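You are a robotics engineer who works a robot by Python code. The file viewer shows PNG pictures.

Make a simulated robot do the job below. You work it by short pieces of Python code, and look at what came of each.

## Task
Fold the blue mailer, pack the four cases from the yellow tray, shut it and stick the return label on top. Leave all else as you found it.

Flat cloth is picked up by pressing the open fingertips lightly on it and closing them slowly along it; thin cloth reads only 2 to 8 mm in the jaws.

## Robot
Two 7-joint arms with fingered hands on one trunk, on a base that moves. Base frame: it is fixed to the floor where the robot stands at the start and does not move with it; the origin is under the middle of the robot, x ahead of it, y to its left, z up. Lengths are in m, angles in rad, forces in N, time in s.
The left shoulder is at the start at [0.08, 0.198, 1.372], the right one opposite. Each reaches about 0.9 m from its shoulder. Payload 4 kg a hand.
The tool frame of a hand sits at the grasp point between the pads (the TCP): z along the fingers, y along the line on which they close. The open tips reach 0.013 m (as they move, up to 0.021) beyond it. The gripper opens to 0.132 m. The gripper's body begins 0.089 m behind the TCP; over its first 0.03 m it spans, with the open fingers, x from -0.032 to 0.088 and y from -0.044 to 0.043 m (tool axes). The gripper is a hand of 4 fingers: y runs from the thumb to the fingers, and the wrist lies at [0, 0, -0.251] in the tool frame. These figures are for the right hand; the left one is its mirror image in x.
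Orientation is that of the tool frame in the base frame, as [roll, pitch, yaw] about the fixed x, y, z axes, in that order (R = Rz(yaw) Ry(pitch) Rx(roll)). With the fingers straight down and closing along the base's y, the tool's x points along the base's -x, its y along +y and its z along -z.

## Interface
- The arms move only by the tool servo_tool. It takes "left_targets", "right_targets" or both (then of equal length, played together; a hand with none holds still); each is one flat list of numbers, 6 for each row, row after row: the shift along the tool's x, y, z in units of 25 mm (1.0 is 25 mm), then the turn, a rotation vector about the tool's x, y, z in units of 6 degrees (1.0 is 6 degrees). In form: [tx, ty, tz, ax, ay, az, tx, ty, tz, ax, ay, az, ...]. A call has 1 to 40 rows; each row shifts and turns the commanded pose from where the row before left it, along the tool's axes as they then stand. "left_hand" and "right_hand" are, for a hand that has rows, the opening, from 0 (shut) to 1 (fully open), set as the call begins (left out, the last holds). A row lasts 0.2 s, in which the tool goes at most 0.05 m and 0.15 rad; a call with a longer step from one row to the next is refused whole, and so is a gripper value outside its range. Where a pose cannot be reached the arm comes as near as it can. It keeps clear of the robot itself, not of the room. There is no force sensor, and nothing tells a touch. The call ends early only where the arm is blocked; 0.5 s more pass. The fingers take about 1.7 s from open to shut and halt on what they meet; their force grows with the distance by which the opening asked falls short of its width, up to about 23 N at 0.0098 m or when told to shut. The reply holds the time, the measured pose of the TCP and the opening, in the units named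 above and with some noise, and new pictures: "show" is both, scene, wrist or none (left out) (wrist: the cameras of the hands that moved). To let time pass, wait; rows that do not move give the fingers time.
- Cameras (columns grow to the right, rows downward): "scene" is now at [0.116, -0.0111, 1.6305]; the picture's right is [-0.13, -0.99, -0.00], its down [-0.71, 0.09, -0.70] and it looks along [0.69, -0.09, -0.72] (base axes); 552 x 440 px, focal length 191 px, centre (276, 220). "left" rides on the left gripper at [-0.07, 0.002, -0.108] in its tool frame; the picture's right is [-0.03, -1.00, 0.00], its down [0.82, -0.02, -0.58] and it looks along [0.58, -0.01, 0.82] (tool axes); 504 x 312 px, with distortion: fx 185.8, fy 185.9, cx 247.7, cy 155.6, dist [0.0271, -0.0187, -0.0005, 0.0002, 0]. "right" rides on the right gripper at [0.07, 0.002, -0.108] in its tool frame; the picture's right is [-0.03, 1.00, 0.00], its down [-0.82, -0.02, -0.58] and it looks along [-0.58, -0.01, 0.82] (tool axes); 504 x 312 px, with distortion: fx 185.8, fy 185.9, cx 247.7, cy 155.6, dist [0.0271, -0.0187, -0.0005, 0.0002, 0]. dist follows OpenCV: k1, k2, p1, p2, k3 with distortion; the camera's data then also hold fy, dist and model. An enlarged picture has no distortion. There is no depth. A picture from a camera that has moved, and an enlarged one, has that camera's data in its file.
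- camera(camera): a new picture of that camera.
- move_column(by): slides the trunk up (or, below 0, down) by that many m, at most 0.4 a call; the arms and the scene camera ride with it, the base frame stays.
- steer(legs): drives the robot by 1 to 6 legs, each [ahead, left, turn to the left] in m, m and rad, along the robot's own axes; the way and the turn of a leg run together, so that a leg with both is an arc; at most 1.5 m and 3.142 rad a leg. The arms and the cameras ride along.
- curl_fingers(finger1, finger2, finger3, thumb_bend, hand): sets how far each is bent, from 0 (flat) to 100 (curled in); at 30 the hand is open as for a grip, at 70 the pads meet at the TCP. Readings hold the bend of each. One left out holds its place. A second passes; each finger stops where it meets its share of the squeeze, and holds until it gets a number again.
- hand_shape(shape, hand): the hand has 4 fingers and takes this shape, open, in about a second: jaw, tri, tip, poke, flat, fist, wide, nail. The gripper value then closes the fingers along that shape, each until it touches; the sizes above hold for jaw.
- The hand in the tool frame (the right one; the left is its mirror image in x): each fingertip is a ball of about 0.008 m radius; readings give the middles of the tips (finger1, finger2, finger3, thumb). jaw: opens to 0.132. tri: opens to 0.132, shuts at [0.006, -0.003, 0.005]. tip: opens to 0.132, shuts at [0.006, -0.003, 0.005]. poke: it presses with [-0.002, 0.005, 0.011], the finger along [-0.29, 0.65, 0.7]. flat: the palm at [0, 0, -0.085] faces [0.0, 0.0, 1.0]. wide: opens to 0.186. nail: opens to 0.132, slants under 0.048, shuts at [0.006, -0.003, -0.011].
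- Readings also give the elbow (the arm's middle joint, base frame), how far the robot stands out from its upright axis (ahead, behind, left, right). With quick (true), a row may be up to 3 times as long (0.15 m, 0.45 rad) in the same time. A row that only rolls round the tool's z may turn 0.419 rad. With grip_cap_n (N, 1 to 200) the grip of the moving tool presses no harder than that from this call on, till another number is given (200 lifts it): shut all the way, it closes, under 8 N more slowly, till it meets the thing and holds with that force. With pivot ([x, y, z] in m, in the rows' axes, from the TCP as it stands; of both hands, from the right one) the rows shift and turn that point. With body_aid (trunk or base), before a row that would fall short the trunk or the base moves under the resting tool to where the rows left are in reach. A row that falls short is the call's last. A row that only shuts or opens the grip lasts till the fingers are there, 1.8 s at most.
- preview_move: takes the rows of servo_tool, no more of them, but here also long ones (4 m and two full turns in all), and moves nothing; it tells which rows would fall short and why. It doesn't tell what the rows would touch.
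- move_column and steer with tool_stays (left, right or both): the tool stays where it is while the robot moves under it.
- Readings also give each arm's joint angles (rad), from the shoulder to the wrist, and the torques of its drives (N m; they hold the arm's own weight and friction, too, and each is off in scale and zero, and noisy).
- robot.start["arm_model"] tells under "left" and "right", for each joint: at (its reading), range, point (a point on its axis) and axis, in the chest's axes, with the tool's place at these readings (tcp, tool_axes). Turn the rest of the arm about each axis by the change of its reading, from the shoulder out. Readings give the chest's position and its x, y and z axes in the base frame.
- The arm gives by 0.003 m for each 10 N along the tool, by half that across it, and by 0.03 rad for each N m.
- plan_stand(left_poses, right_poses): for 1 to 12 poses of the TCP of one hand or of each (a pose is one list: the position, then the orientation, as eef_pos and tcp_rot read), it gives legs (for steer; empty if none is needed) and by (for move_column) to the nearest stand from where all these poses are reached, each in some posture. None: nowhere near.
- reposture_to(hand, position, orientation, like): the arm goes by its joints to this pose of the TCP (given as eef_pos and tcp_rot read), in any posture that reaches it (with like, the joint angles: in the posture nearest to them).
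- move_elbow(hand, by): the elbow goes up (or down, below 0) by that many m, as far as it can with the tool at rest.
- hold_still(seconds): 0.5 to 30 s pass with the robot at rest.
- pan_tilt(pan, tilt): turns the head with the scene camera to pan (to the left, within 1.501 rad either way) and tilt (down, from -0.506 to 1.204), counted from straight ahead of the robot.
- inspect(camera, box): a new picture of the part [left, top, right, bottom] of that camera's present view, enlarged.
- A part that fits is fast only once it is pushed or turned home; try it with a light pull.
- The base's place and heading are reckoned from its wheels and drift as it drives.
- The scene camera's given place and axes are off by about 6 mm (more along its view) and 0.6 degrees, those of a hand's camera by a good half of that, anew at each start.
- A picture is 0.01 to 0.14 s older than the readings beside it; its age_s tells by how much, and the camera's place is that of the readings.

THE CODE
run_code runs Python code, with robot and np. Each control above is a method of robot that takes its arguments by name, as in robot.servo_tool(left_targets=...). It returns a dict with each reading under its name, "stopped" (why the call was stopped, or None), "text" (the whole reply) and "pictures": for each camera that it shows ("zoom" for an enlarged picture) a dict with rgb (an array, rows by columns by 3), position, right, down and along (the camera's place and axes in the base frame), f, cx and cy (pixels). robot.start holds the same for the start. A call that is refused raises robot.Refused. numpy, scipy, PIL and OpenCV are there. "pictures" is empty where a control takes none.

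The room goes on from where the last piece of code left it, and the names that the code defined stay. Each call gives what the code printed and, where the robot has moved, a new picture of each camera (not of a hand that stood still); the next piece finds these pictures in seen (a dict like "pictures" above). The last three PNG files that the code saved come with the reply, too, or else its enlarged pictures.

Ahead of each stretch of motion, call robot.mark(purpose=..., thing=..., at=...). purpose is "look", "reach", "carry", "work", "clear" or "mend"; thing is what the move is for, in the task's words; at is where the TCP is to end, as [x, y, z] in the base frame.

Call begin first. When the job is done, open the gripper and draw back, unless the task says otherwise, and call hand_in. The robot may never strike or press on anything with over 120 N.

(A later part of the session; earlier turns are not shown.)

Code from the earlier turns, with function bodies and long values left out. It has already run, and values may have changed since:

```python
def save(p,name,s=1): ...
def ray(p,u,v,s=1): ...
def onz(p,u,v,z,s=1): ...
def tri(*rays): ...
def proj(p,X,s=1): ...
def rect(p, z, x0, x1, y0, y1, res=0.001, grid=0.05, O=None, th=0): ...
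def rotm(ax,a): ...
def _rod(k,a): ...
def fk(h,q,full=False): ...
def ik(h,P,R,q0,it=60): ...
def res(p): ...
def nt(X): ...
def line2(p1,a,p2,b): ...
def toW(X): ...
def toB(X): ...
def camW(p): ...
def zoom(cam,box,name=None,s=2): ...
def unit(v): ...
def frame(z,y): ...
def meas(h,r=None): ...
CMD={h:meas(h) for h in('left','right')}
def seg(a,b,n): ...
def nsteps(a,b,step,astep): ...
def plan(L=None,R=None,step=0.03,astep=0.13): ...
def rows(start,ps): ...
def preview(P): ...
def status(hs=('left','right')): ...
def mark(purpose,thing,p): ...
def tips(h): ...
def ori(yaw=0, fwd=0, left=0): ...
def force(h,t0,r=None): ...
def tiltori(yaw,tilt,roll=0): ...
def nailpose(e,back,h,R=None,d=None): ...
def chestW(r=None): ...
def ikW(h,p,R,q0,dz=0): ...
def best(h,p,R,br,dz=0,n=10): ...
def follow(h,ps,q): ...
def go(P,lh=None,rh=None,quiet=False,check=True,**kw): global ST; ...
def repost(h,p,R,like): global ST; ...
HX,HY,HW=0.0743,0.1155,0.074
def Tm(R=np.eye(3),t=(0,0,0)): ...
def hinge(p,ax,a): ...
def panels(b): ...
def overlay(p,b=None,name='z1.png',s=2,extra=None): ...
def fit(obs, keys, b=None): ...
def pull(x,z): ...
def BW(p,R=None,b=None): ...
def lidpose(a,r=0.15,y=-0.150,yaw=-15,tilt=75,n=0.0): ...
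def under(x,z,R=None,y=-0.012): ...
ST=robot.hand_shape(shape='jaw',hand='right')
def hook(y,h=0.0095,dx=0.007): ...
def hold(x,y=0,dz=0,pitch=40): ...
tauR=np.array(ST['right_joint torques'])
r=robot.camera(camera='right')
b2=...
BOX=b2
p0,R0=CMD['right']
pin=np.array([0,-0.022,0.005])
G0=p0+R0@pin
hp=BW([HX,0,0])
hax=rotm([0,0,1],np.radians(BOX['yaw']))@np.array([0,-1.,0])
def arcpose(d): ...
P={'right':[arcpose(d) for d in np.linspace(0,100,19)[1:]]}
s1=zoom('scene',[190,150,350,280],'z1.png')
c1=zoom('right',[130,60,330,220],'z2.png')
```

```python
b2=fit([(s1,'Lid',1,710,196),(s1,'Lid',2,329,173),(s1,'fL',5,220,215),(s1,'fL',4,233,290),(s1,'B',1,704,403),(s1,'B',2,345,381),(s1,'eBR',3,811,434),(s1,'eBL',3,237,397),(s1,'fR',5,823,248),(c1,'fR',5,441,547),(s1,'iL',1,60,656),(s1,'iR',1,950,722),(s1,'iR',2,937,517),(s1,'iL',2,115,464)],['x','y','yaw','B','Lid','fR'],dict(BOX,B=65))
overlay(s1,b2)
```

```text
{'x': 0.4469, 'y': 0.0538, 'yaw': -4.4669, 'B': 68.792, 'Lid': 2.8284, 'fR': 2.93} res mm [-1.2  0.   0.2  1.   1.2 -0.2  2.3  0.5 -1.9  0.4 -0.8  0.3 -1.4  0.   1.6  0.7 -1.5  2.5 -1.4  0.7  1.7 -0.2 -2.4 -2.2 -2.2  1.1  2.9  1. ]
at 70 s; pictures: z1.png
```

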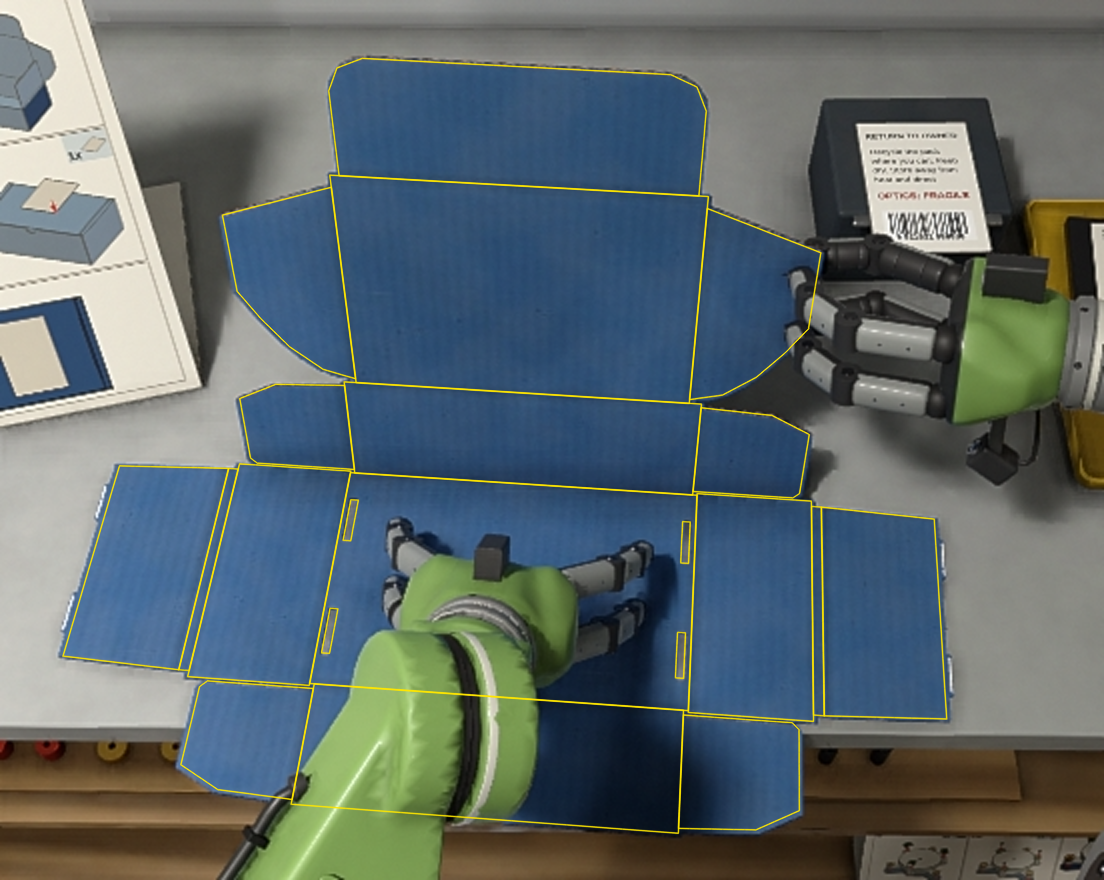

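```python
BOX=b2
go({'right':[arcpose(d) for d in np.linspace(45,95,11)[1:]]});print(ST['right_fingertips'],force('right',tauR))
s1=zoom('scene',[190,150,350,280]);overlay(s1,dict(BOX,B=118));c1=zoom('right',[100,0,400,220],'z2.png')
```

```text
right pos [ 0.4063 -0.0925  0.9891] err mm [-0.9 -1.1  2. ] rot err deg [ 0.8 -0.6  0.1] w 0.0246 q [0.508, -0.466, 0.417, 1.644, 2.122, -2.039, -2.913] tau [-0.85, 1.81, 5.27, 6.17, 0.48, -0.29, 0.05]
[[0.0179, -0.0203, -0.0069], [-0.0181, -0.0187, -0.0079], [-0.0173, -0.0307, 0.0054], [0.0185, -0.0309, 0.0062]] [  4.2822 -12.6333   3.2387]
at 72 s; pictures: scene, right, z1.png, z2.png
```

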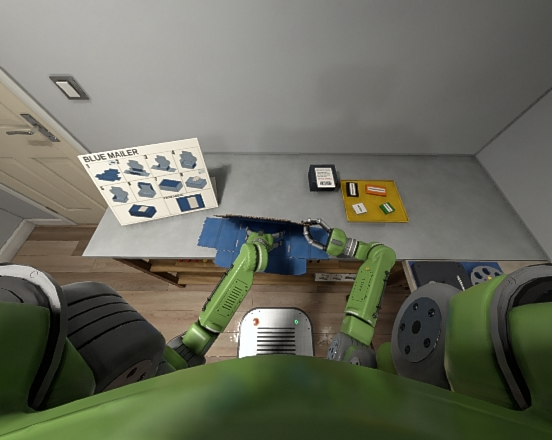

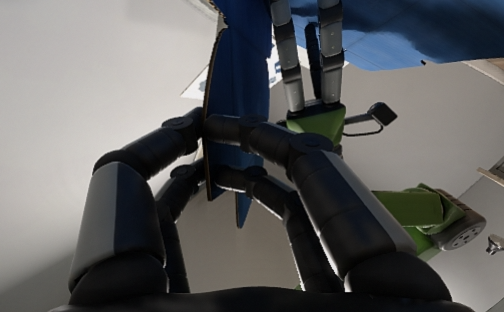

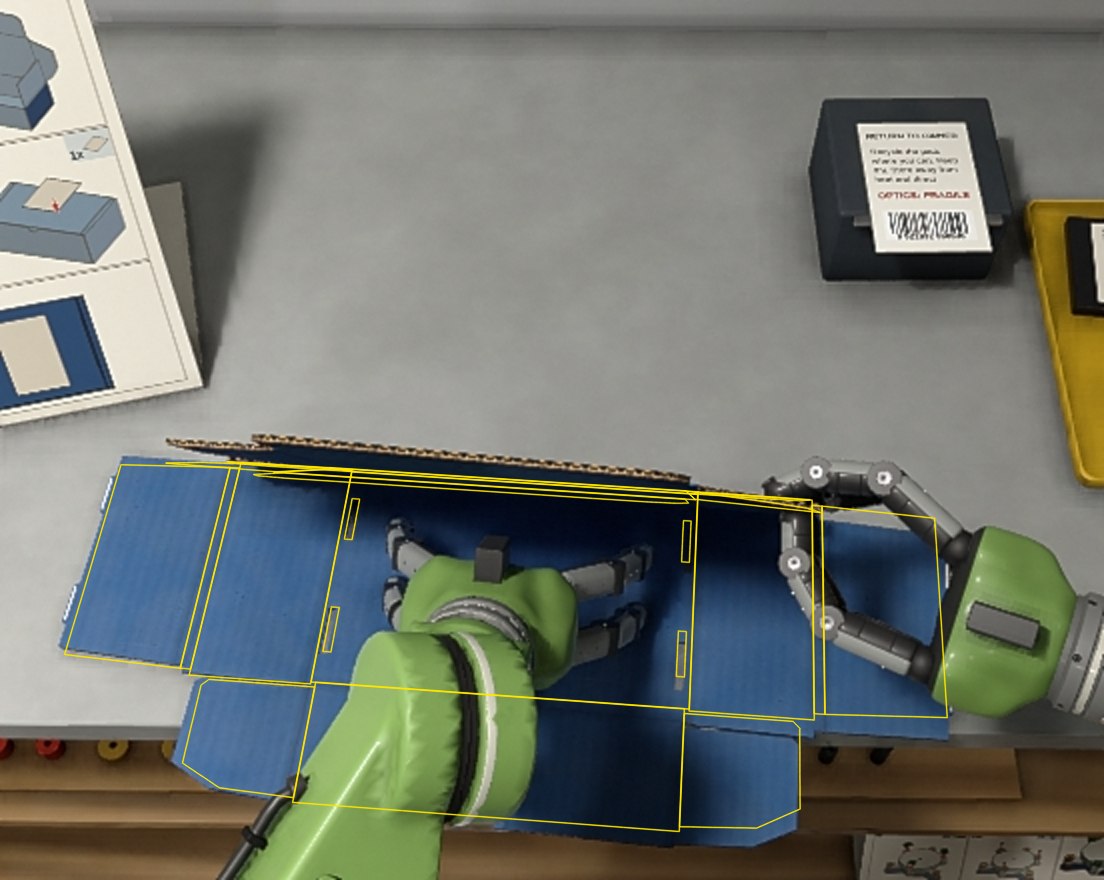

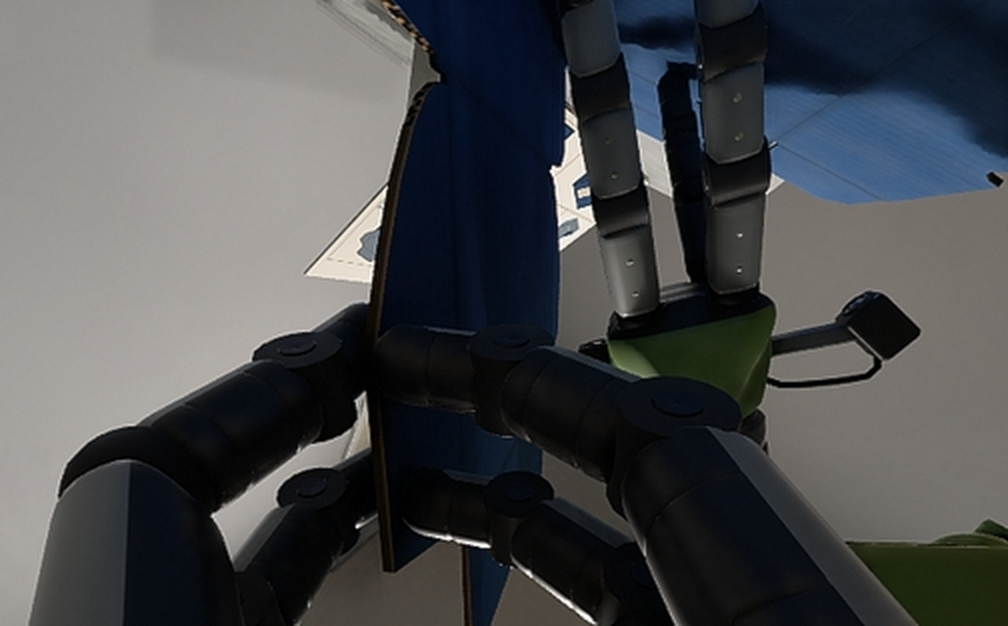

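```python
mark('clear','blue mailer back wall',arcpose(78)[0])
go({'right':[arcpose(d) for d in np.linspace(95,78,8)[1:]]},rh=1.0);print(ST['right_fingertips'])
s1=zoom('scene',[190,150,350,280],'z1.png');c1=zoom('right',[60,0,400,220],'z2.png')
```

```text
right pos [ 0.4458 -0.0943  1.011 ] err mm [-2.3  0.8  0.4] rot err deg [ 0.1 -0.1 -0.2] w 0.1318 q [0.431, -0.37, 0.517, 1.599, 2.037, -2.056, -2.499] tau [-1.37, 6.27, 6.09, 5.85, 0.66, 0.55, -0.2]
[[0.0179, 0.0743, 0.0048], [-0.0185, 0.0738, 0.0052], [-0.0175, -0.0764, 0.0045], [0.0194, -0.0756, 0.0052]]
at 74 s; pictures: scene, right, z1.png, z2.png
```

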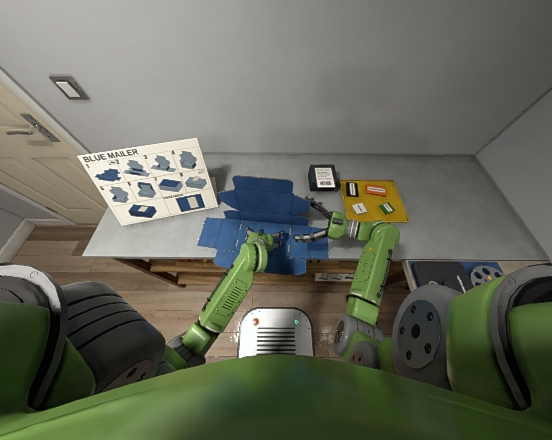

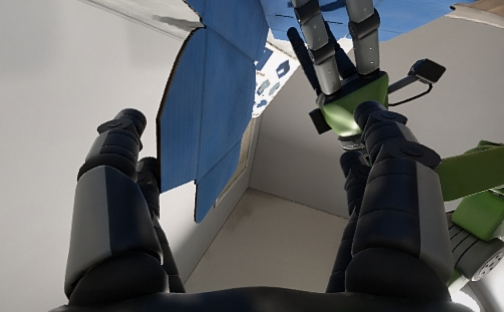

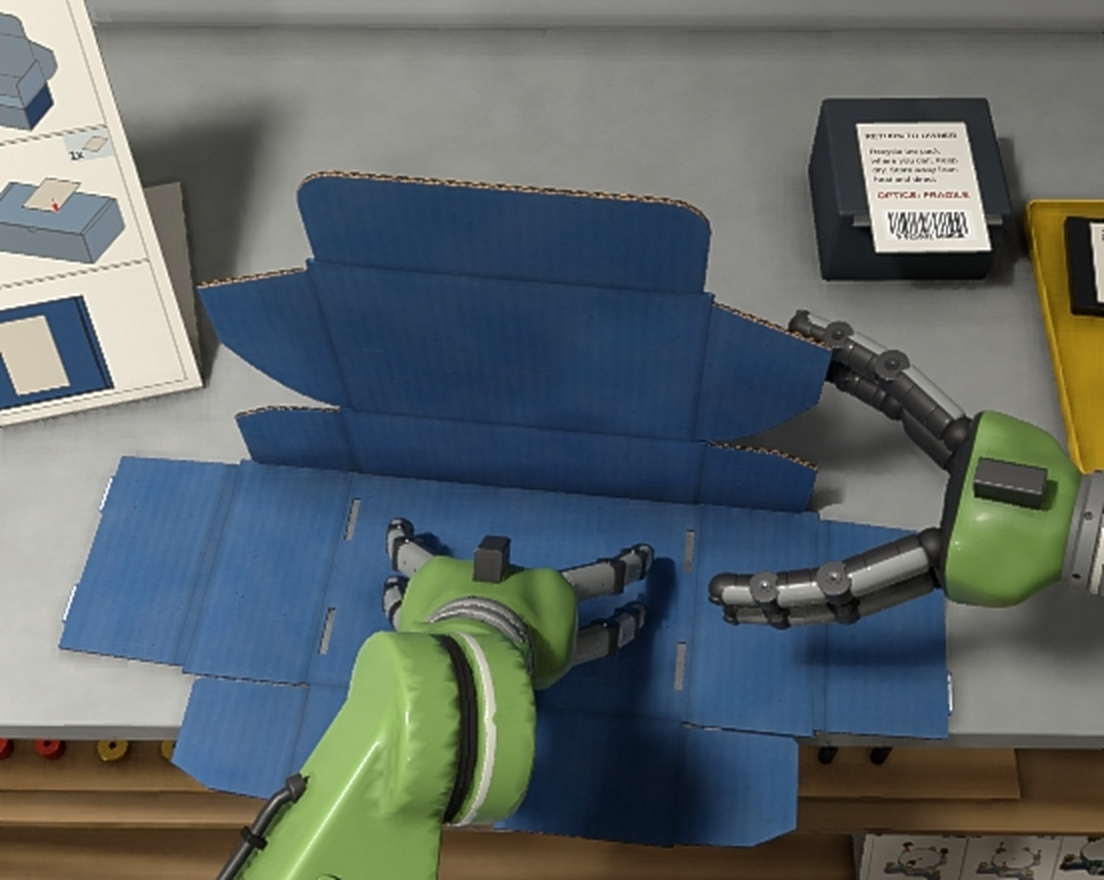

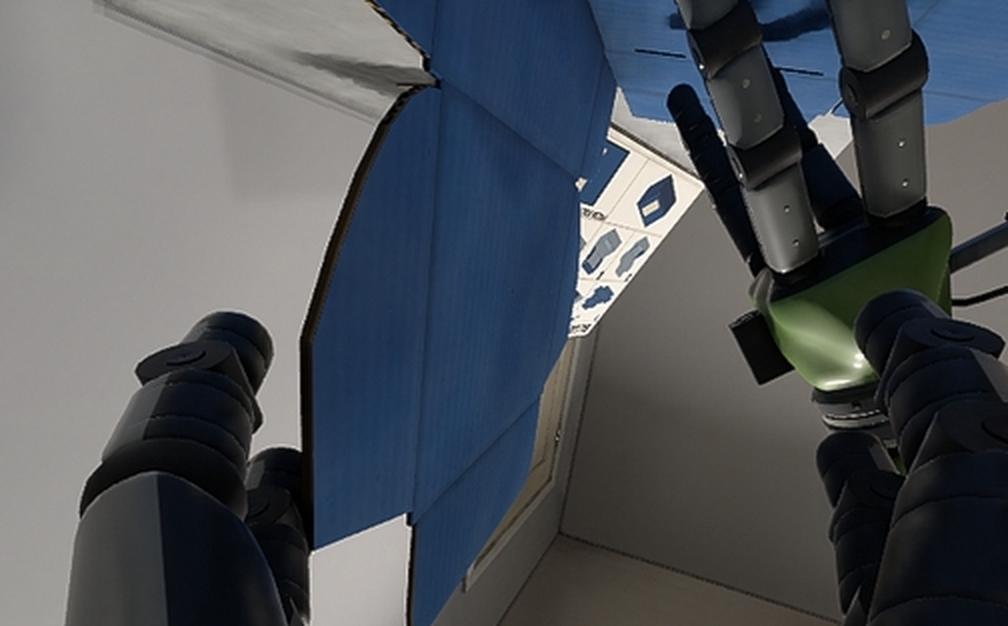

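```python
b2=fit([(s1,'Lid',1,713,295),(s1,'Lid',2,307,261),(s1,'fL',5,198,288),(s1,'fL',4,218,344),(s1,'B',1,708,442),(s1,'B',2,338,408),(s1,'eBR',3,817,469),(s1,'eBL',3,235,414),(s1,'fR',5,832,350),(c1,'fR',5,314,549),(c1,'fR',4,314,346),(c1,'Lid',1,412,524),(s1,'iL',1,59,647),(s1,'iR',1,947,738),(s1,'iL',2,121,457),(s1,'floor',0,683,723)],['x','y','yaw','B','Lid','fR'],dict(BOX,B=90))
overlay(s1,b2);Pn=panels(b2)['fR'];n=unit(np.cross(Pn[4]-Pn[0],Pn[6]-Pn[0]));print((tips('right')-Pn[4])@n)
c2=zoom('right',[120,140,200,200],'z2.png');s2=zoom('scene',[295,185,325,209],'z3.png')
```

```text
{'x': 0.4422, 'y': 0.0544, 'yaw': -6.2961, 'B': 87.5254, 'Lid': 3.1891, 'fR': 4.3049} res mm [-1.7  0.7 -0.5  0.6  0.1 -1.   2.7 -1.5 -2.6  0.2  1.4  0.8 -2.1 -0.1  1.4  1.4 -1.8 -0.9  0.3  0.6  0.2 -0.5  0.1  1.   2.   0.6 -2.3 -0.   2.6
  1.8  0.2 -0.9]
[ 0.1221  0.1268 -0.0193 -0.0241]
at 74 s; pictures: z1.png, z2.png, z3.png
```

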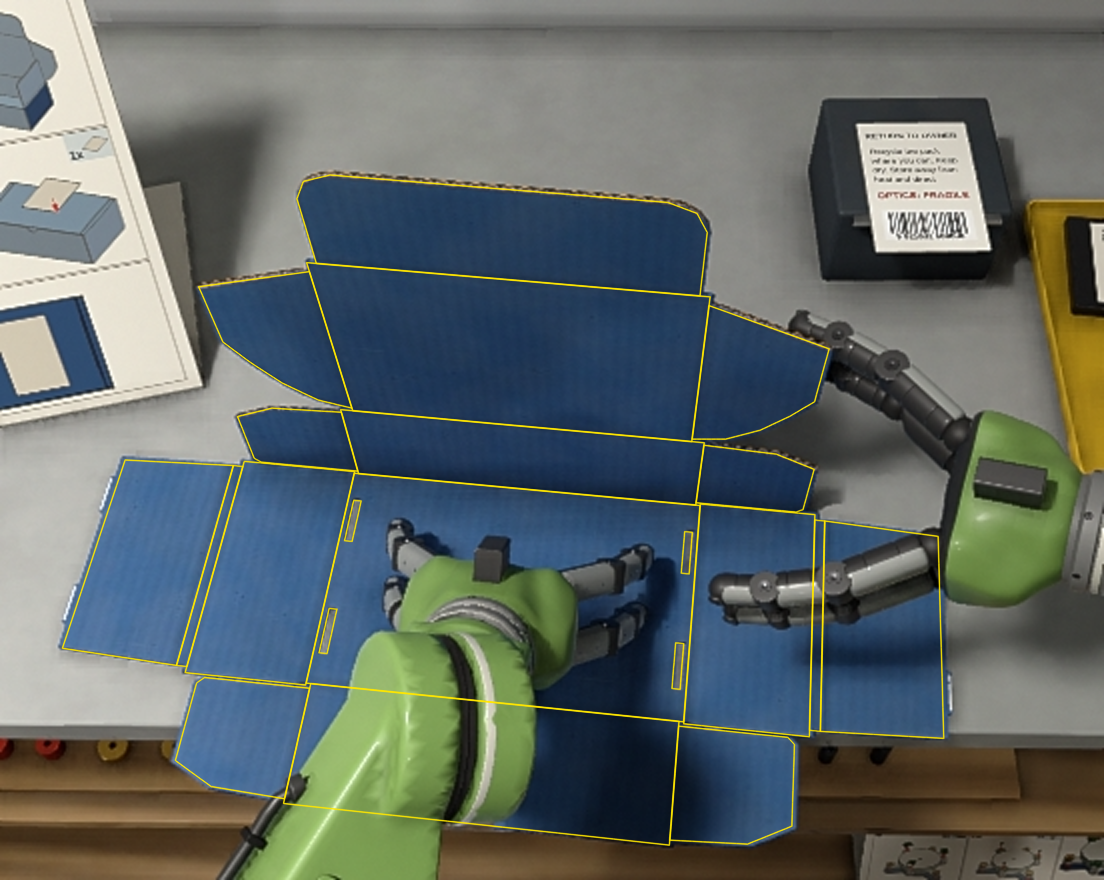

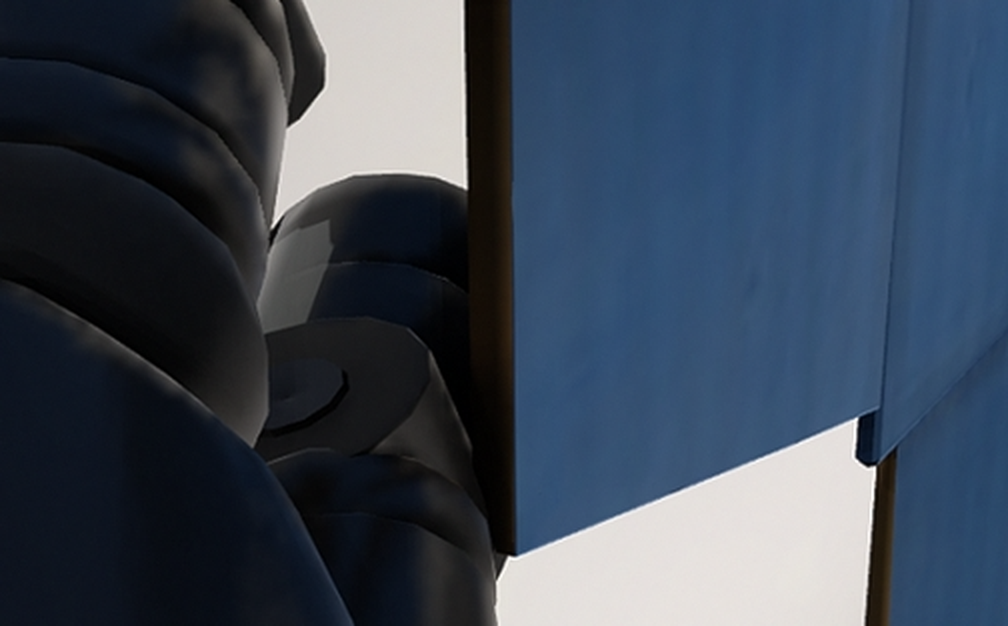

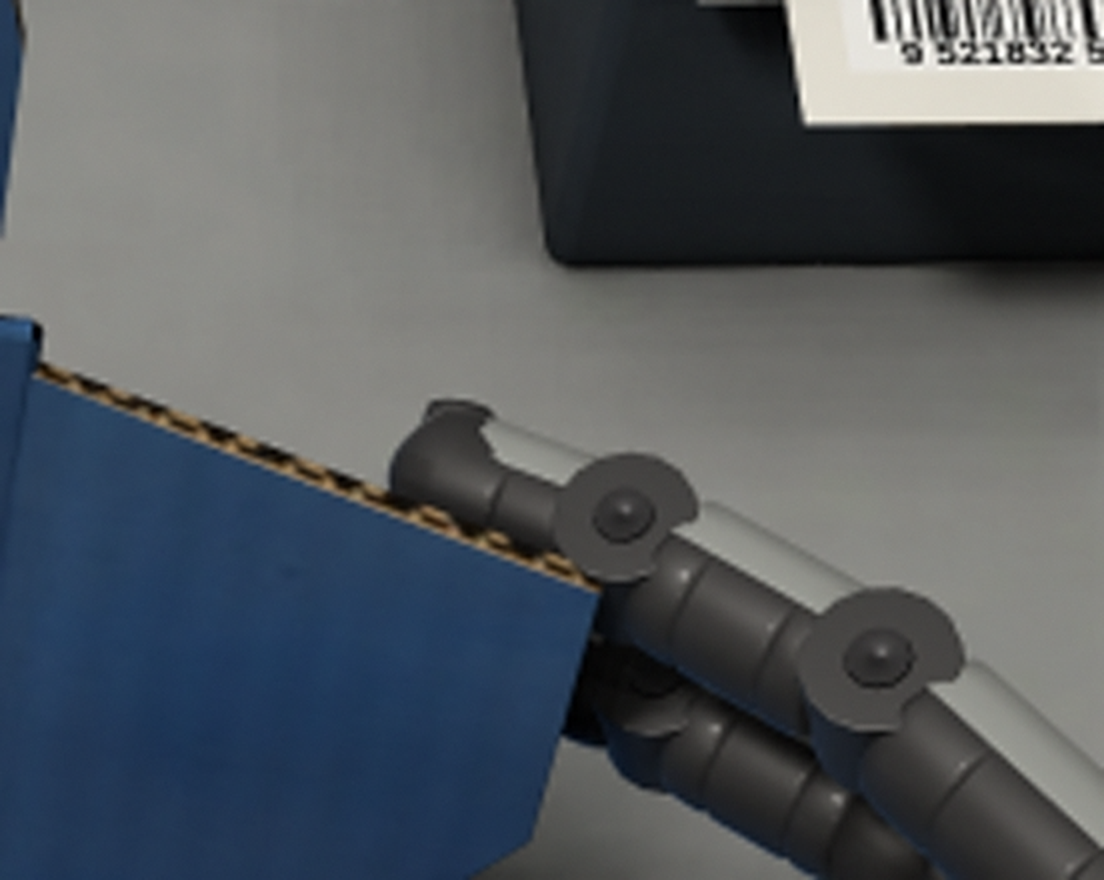

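```python
BOX=b2
go({'right':[arcpose(d) for d in np.linspace(78,64,5)[1:]]})
s1=zoom('scene',[190,150,350,280]);overlay(s1);c1=zoom('right',[60,0,400,220],'z2.png')
```

```text
right pos [ 0.4833 -0.0991  1.0203] err mm [-2.4 -0.5  0.3] rot err deg [-0.2 -0.2  0.4] w 0.1314 q [0.389, -0.216, 0.55, 1.436, 2.059, -2.119, -2.232] tau [-0.5, 10.55, 7.97, 6.36, 0.65, 0.89, -0.17]
at 75 s; pictures: scene, right, z1.png, z2.png
```

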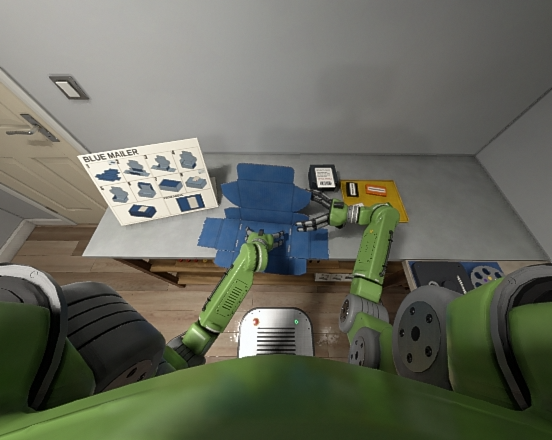

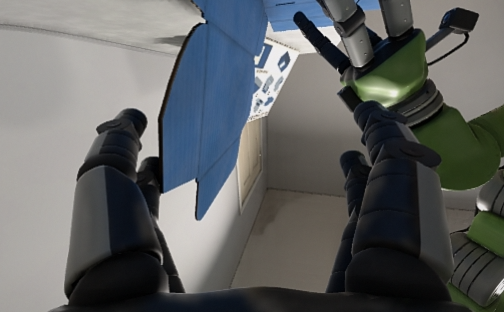

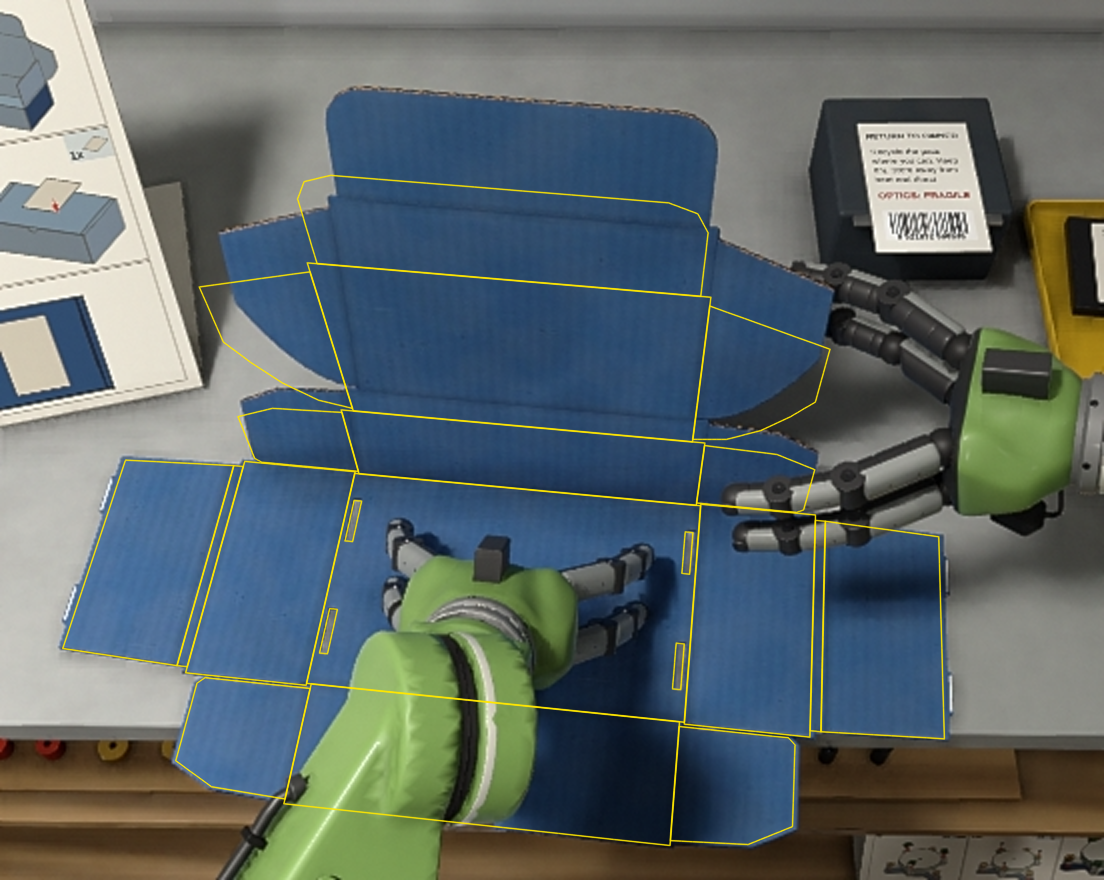

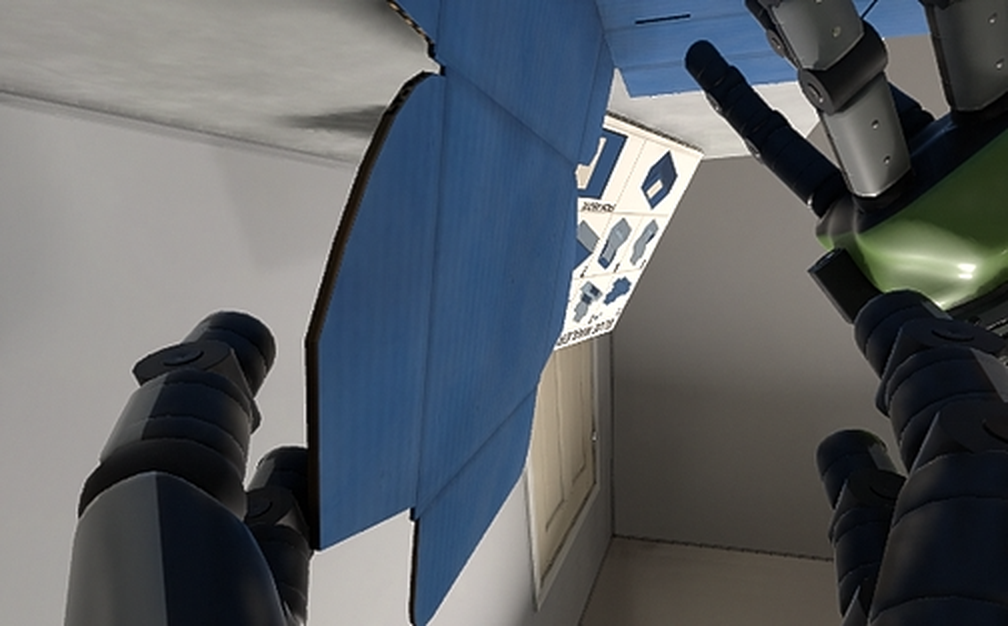

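```python
b2=fit([(s1,'Lid',1,718,228),(s1,'Lid',2,329,198),(s1,'fL',5,220,234),(s1,'fL',4,236,301),(s1,'B',1,710,420),(s1,'B',2,343,386),(s1,'eBL',3,241,401),(s1,'fR',5,833,288),(c1,'fR',5,320,549),(c1,'fR',4,318,346),(c1,'Lid',1,416,519)],['B','Lid','fR'],dict(BOX,B=75))
go({'right':[arcpose(d) for d in np.linspace(64,48,5)[1:]]})
s1=zoom('scene',[190,150,350,280],'z1.png');c1=zoom('right',[60,0,400,220],'z2.png')
```

```text
{'B': 74.0494, 'Lid': 4.1643, 'fR': 4.7566} res mm [-1.5  1.6 -0.4  0.6  0.4 -0.7  1.1  1.4 -2.5  0.8  2.6  1.8  1.5 -0.  -1.9  1.4 -0.2 -0.7 -0.1 -2.5 -1.5 -0.6]
right pos [ 0.5268 -0.103   1.0179] err mm [-2.7 -0.3 -1.1] rot err deg [-0.  -0.1  0.1] w 0.1319 q [0.361, -0.012, 0.503, 1.185, 2.115, -2.122, -2.063] tau [-0.31, 14.12, 8.48, 6.32, 0.78, 0.67, -0.08]
at 77 s; pictures: scene, right, z1.png, z2.png
```

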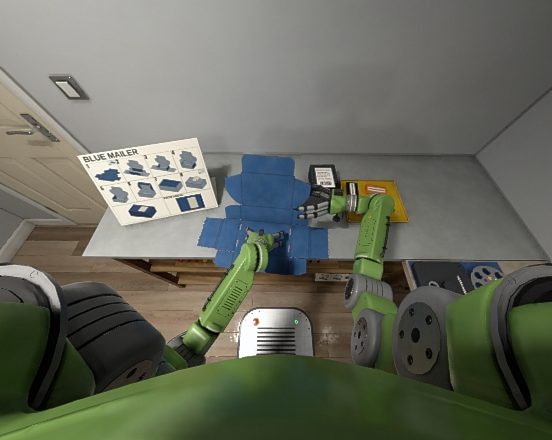

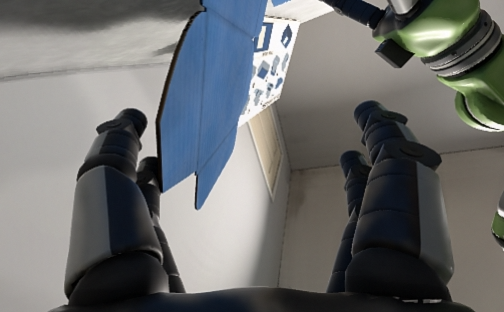

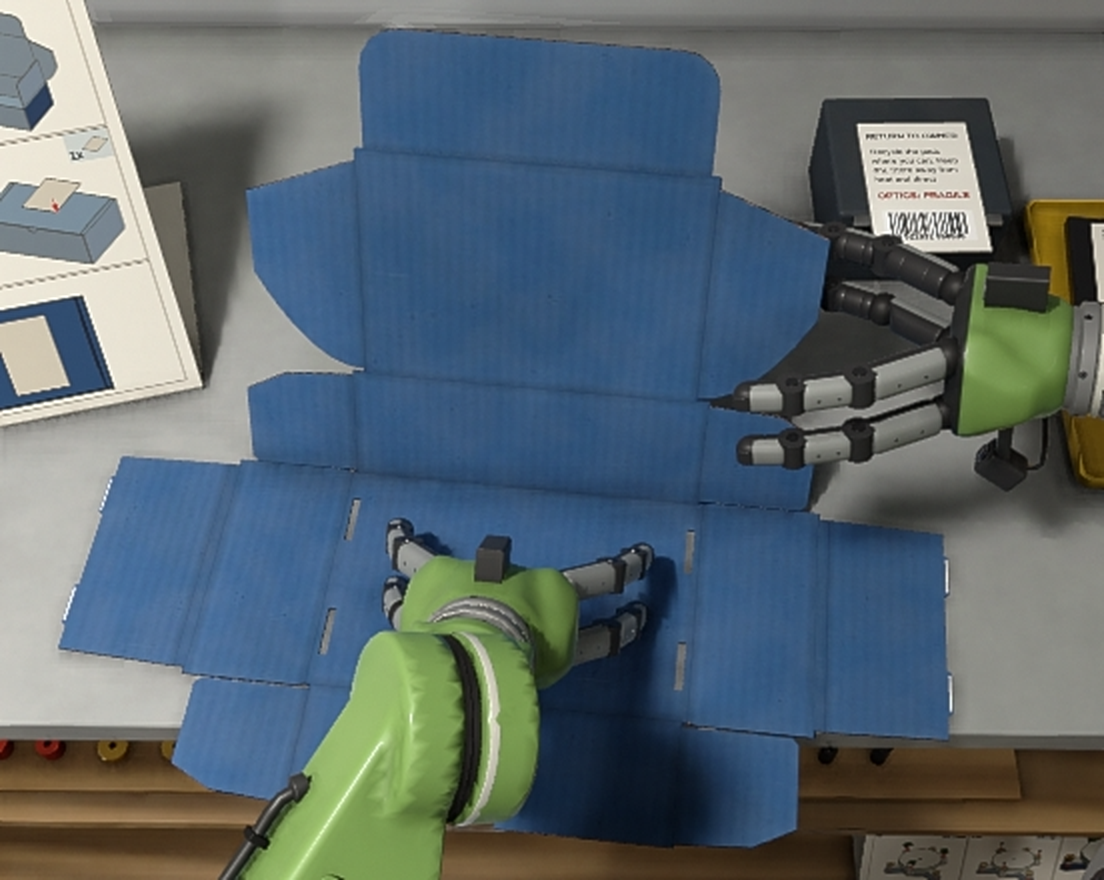

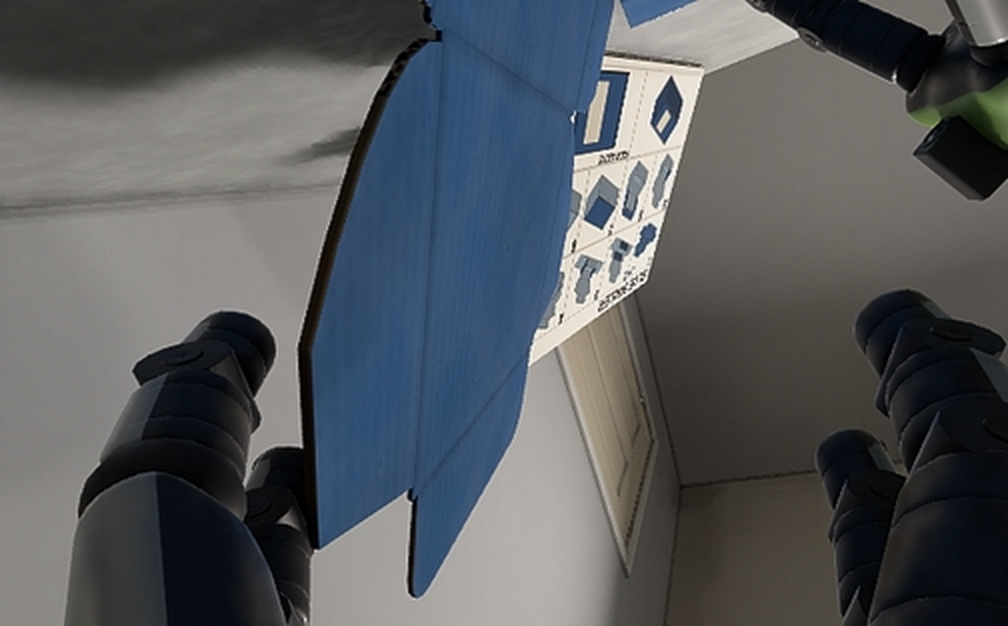

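```python
b2=fit([(s1,'Lid',1,721,178),(s1,'Lid',2,356,149),(s1,'fL',5,247,191),(s1,'fL',4,255,271),(s1,'B',2,354,371),(s1,'eBL',3,249,387),(s1,'fR',5,828,239),(c1,'fR',5,319,547),(c1,'fR',4,312,346),(c1,'Lid',1,412,499)],['B','Lid','fR'],dict(BOX,B=60))
go({'right':[arcpose(d) for d in np.linspace(48,30,5)[1:]]})
s1=zoom('scene',[190,150,350,280],'z1.png');c1=zoom('right',[60,0,400,220],'z2.png')
```

```text
{'B': 58.5631, 'Lid': 4.0052, 'fR': 3.9702} res mm [-1.9  1.5 -0.9  1.5  0.8  0.1  0.9  0.8  0.3  0.8  0.8  1.  -1.2  1.6 -0.4  1.1 -0.6  0.9 -1.6  0.8]
right pos [ 0.5757 -0.1073  1.0007] err mm [-0.3 -0.3 -2.8] rot err deg [-0.  -0.  -0.2] w 0.1319 q [0.339, 0.227, 0.38, 0.895, 2.128, -2.053, -1.986] tau [-0.19, 18.47, 8.54, 6.09, 0.73, 0.69, -0.14]
at 79 s; pictures: scene, right, z1.png, z2.png
```

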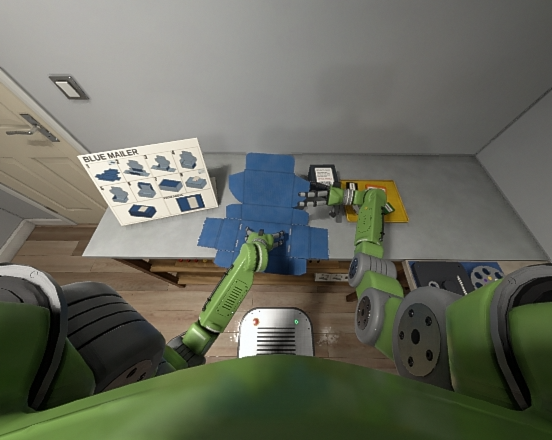

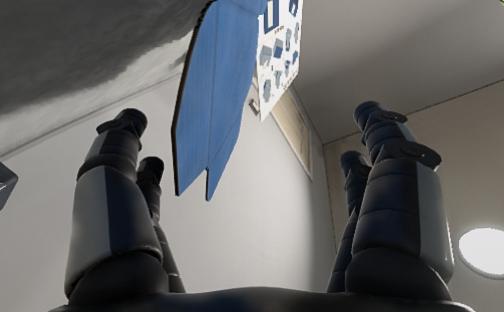

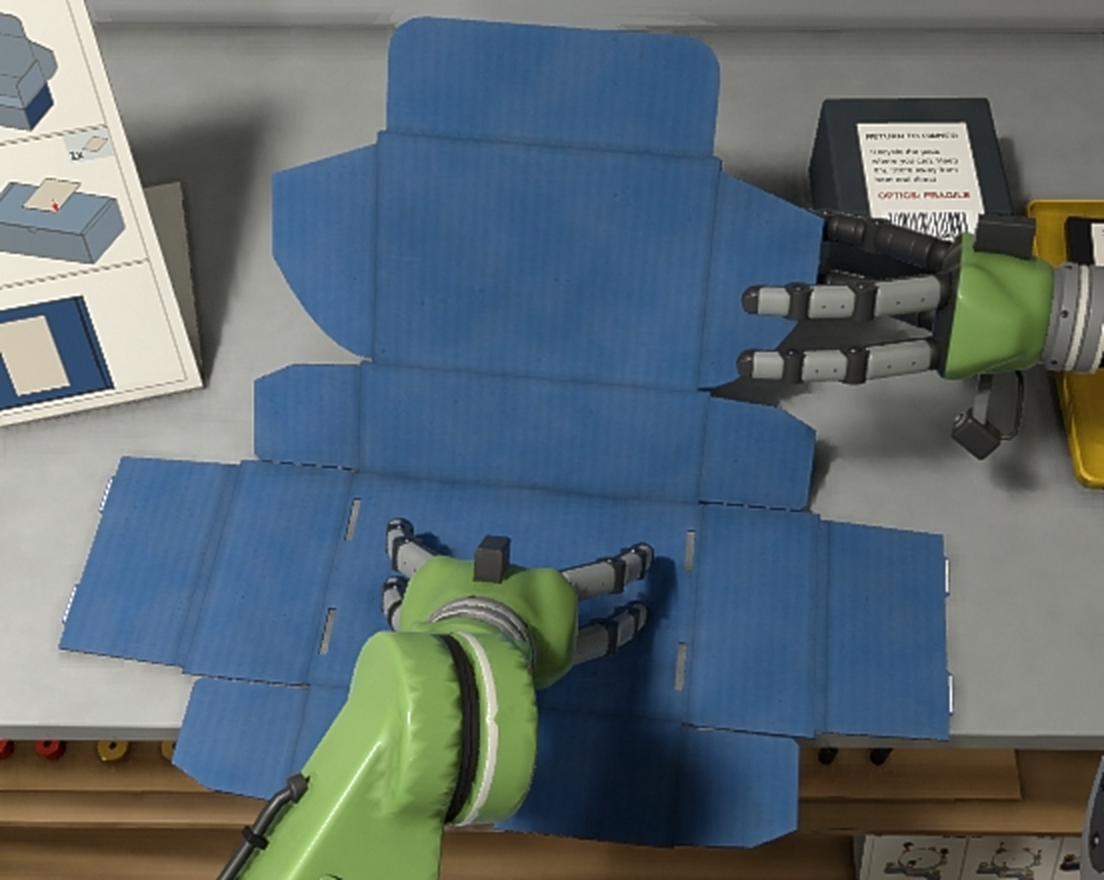

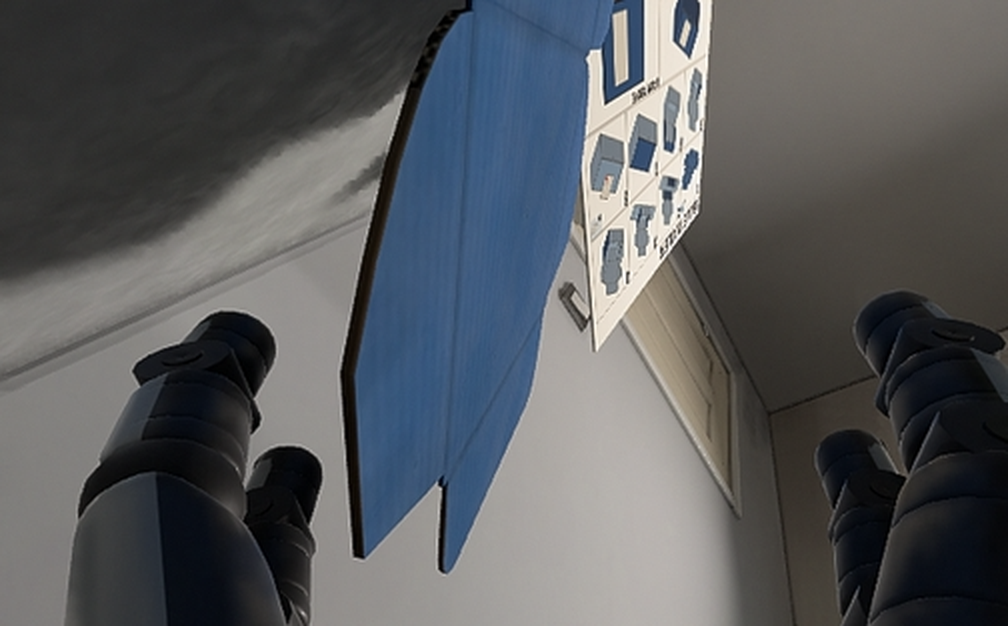

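```python
b2=fit([(s1,'Lid',1,721,158),(s1,'Lid',2,378,131),(s1,'fL',5,273,173),(s1,'fL',4,274,255),(s1,'B',2,360,361),(s1,'eBL',3,255,382),(s1,'eBR',3,815,429),(s1,'B',1,711,392),(s1,'fR',5,823,217),(c1,'fR',5,364,557),(c1,'fR',4,354,373),(c1,'Lid',1,444,484)],['B','Lid','fR'],dict(BOX,B=50))
ST=robot.hold_still(seconds=3)
c2=zoom('right',[60,0,400,220],'z2.png')
```

```text
{'B': 45.0802, 'Lid': 2.4172, 'fR': 2.7505} res mm [-2.   2.8 -0.4  2.8  0.2  1.7 -0.2  2.4  0.8  2.2  1.1  0.3 -2.2  2.4 -2.8  2.1 -1.8  2.4  0.3 -0.2 -0.2 -0.9 -0.9  0.5]
at 82 s; pictures: scene, z2.png
```

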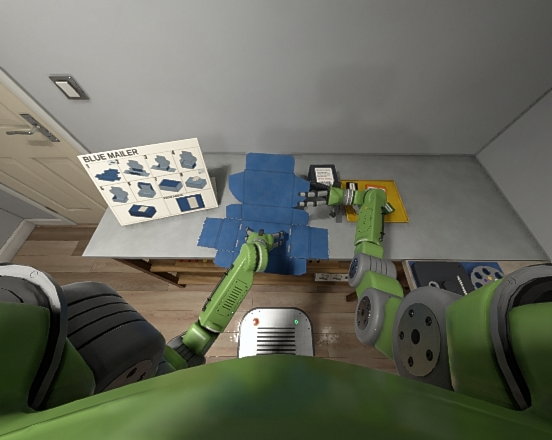

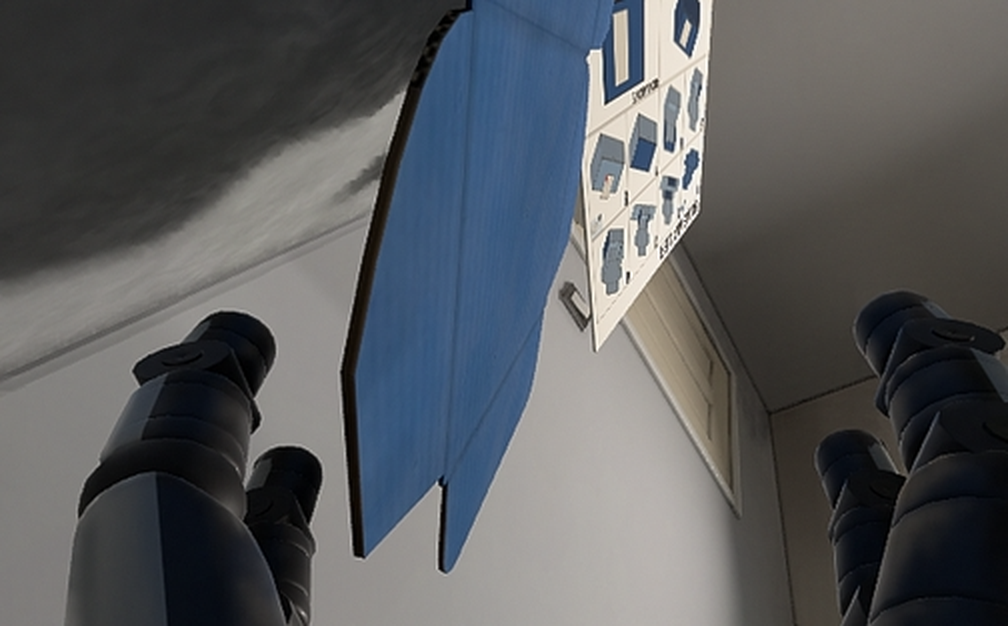

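```python
BOX=b2
def finger_chain(ty,tz=0.005,nail=False):
    a=np.radians([np.interp(ty,[0.008,0.031,0.074],v) for v in([13,26,32],[-23,-10,21],[-46,-42,10])]) if not nail else np.radians([38,-16,-62])
    L=[0.052,0.034,0.024];P=[np.array([0.03,-0.098])]
    for l,t in zip(L,a):P.append(P[-1]+l*np.array([np.sin(t),np.cos(t)]))
    P=np.array(P);return P+np.outer([0,0.45,0.8,1],np.array([ty,tz])-P[-1])
def handpts(h,w=0.132,ty=None):
    # spheres (x,y,z,r,label) in the tool frame
    S=[];m=1 if h=='right' else -1
    for nm,x,s in(('f1',0.018,1),('f2',-0.018,1),('f3',-0.018,-1),('th',0.018,-1)):
        t=w/2+0.008 if ty is None else ty[nm]
        P=finger_chain(t);rr=[0.012,0.012,0.0105,0.008]
        for i in range(3):
            for f in np.linspace(0,1,6)[(1 if i else 0):]:
                q=P[i]+(P[i+1]-P[i])*f;S.append((m*x,s*q[0],q[1],rr[i]+(rr[i+1]-rr[i])*f,nm+('tip' if i==2 and f==1 else str(i))))
    for x in(-0.02,0,0.02):
        for y in(-0.031,-0.01,0.01,0.031):
            for z in(-0.102,-0.123):S.append((x,y,z,0.015,'body'))
    for z in(-0.15,-0.17):S.append((0,0,z,0.034,'neck'))
    for z in(-0.2,-0.225,-0.251):S.append((0,0,z,0.048,'wrist'))
    for x,z,r_ in((0.075,-0.112,0.015),(0.06,-0.12,0.008),(0.045,-0.126,0.008),(0.065,-0.14,0.006)):S.append((m*x,0,z,r_,'cam'))
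    for z in(-0.112,-0.126,-0.14):S.append((-m*0.042,0,z,0.011,'box'))
    return np.array([s[:4] for s in S]),[s[4] for s in S]
def polydist(X,P):
    n=unit(np.cross(P[1]-P[0],P[2]-P[1]));d=(X-P[0])@n;Y=X-np.outer(d,n);ins=np.ones(len(X),bool);e=np.full(len(X),9.)
    for i in range(len(P)):
        a,b=P[i],P[(i+1)%len(P)];ins&=(np.cross(b-a,Y-a)@n)>=-1e-9
        t=np.clip((X-a)@(b-a)/((b-a)@(b-a)),0,1);e=np.minimum(e,np.linalg.norm(X-a-np.outer(t,b-a),axis=1))
    return np.where(ins,abs(d),e)
def boxdist(X,lo,hi): return np.linalg.norm(np.maximum(np.maximum(np.array(lo)-X,X-np.array(hi)),0),axis=1)
CARD=toW(res.X)
def clear(h,pose,b=None,w=0.132,ty=None,lim=0.012,other=None):
    S,lab=handpts(h,w,ty);X=S[:,:3]@pose[1].T+pose[0];out={}
    D={k:polydist(X,P)-0.001 for k,P in panels(b or BOX).items() if 'slot' not in k}
    D['table']=boxdist(X,(0.351,-1.2,0.78),(1,0.8,0.860));D['disp']=boxdist(X,(0.69,-0.29,0.86),(0.80,-0.16,0.927));D['label']=boxdist(X,(0.662,-0.268,0.924),(0.78,-0.188,0.928));D['card']=polydist(X,CARD);D['tray']=boxdist(X,(0.53,-0.62,0.86),(0.8,-0.31,0.88))
    if other is not None:
        S2,_=handpts(other[0],other[2]);X2=S2[:,:3]@other[1][1].T+other[1][0];D['hand']=(np.linalg.norm(X[:,None]-X2[None],axis=2)-S2[:,3]).min(1)
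    for k,d in D.items():
        d=d-S[:,3];i=d.argmin()
        if d[i]<lim: out[k]=(lab[i],round(float(d[i])*1000))
    return out
for d,B in((78,87.5),(64,74),(48,58.5),(30,45)): print(d,clear('right',arcpose(d),dict(BOX,B=B,Lid=4,fR=4)))
hp=BW([HX,0,0]);hax=rotm([0,0,1],np.radians(BOX['yaw']))@np.array([0,-1.,0])
pc,Rc=CMD['right'];print((pc-hp)@rotm([0,0,1],np.radians(BOX['yaw'])),Rc)
```

```text
78 {'fR': ('f31', 1)}
64 {'fR': ('f31', 2)}
48 {'fR': ('f31', 3)}
30 {}
[ 0.0765 -0.1458  0.1415] [[-0.5313 -0.8159  0.2279]
 [ 0.0152  0.2598  0.9655]
 [-0.847   0.5165 -0.1257]]
at 82 s; pictures: none, as the robot has not moved
```

```python
def sdist(h,pose,P,n,w=0.132,sel=None):
    S,lab=handpts(h,w);X=S[:,:3]@pose[1].T+pose[0];m=np.array([sel is None or l[:2] in sel for l in lab])
    return (polydist(X[m],P)-S[m,3]-0.001).min()
def pushpose(B,lid=6,fl=8):
    b=dict(BOX,B=B,Lid=lid,fR=fl);Rz=rotm([0,0,1],np.radians(BOX['yaw']));Ry=rotm([0,-1,0],np.radians(B+lid/2))
    roll=np.interp(B,[45,100,130,170],[58,103,112,118]);yw=np.interp(B,[45,90,130,170],[6,17,17,15]);tl=np.interp(B,[45,90,130,170],[82,86,92,98])
    R=Rz@rotm([0,-1,0],np.radians(roll))@tiltori(yw,tl)
    cpt=np.array([np.interp(B,[100,150],[0,0.012]),-0.066,-0.032])
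    def at(n): return (hp+Rz@Ry@np.array([0.163,-0.166,n])-R@cpt,R)
    n=-0.04;P=panels(b)['fR']
    while sdist('right',at(n),P,None,sel=('f3','th'))>0.0003 and n<0.04: n+=0.0005
    return at(n),b
LH=BW([0,0.240,0.013],ori(90,0,-4))
q=np.array(ST['right_joint angles'])
for B in range(50,171,10):
    w,b=pushpose(B);q,e=ikW('right',*w,q);print(B,w[0],np.round(q,2),round(e,4),clear('right',w,b,lim=0.015),clear('left',LH,b,w=0.095,lim=0.015))
```

```text
50 [ 0.5523 -0.0844  1.0097] [ 0.3   0.14  0.44  1.    2.12 -2.11 -1.96] 0.0 {'fR': ('f31', 0)} {'iL': ('f1tip', -2), 'table': ('f1tip', 1)}
60 [ 0.5249 -0.0826  1.0171] [ 0.31  0.03  0.5   1.13  2.13 -2.15 -2.01] 0.0 {'fR': ('f31', 0)} {'iL': ('f1tip', -2), 'table': ('f1tip', 1)}
70 [ 0.4964 -0.0807  1.0195] [ 0.33 -0.09  0.54  1.26  2.13 -2.19 -2.08] 0.0 {'fR': ('f31', 0)} {'iL': ('f1tip', -2), 'table': ('f1tip', 1)}
80 [ 0.4678 -0.0789  1.0169] [ 0.34 -0.2   0.56  1.39  2.12 -2.21 -2.19] 0.0 {'fR': ('f31', 0)} {'iL': ('f1tip', -2), 'table': ('f1tip', 1)}
90 [ 0.44   -0.0772  1.0093] [ 0.36 -0.3   0.56  1.51  2.1  -2.21 -2.32] 0.0 {'fR': ('f31', 0)} {'iL': ('f1tip', -2), 'table': ('f1tip', 1)}
100 [ 0.4121 -0.0757  0.9981] [ 0.4  -0.39  0.53  1.58  2.11 -2.23 -2.49] 0.0 {'fR': ('f31', 0)} {'iL': ('f1tip', -2), 'table': ('f1tip', 1)}
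110 [ 0.3831 -0.0734  0.9892] [ 0.43 -0.46  0.52  1.64  2.14 -2.28 -2.55] 0.0 {'fR': ('th1', 0)} {'iL': ('f1tip', -2), 'table': ('f1tip', 1)}
120 [ 0.3581 -0.0716  0.9766] [ 0.46 -0.52  0.5   1.67  2.16 -2.33 -2.61] 0.0 {'fR': ('th1', 0)} {'iL': ('f1tip', -2), 'table': ('f1tip', 1)}
130 [ 0.335  -0.0701  0.9595] [ 0.49 -0.56  0.47  1.68  2.17 -2.38 -2.7 ] 0.0 {'fR': ('th1', 0)} {'iL': ('f1tip', -2), 'table': ('f1tip', 1)}
140 [ 0.315  -0.0689  0.9418] [ 0.52 -0.58  0.44  1.67  2.19 -2.43 -2.76] 0.0 {'fR': ('thtip', 0)} {'iL': ('f1tip', -2), 'table': ('f1tip', 1)}
150 [ 0.2982 -0.0681  0.9212] [ 0.55 -0.58  0.41  1.64  2.19 -2.48 -2.83] 0.0 {'fR': ('thtip', 0)} {'iL': ('f1tip', -2), 'table': ('f1tip', 1)}
160 [ 0.2862 -0.0685  0.8972] [ 0.57 -0.56  0.37  1.59  2.17 -2.51 -2.91] 0.0 {'fR': ('thtip', 0)} {'iL': ('f1tip', -2), 'table': ('f1tip', 1)}
170 [ 0.2778 -0.0694  0.8706] [ 0.58 -0.47  0.23  1.58  2.14 -2.52 -3.  ] 0.0001 {'eFR': ('thtip', 15), 'fR': ('thtip', 0), 'oR': ('thtip', 15)} {'iL': ('f1tip', -2), 'table': ('f1tip', 1)}
at 82 s; pictures: none, as the robot has not moved
```

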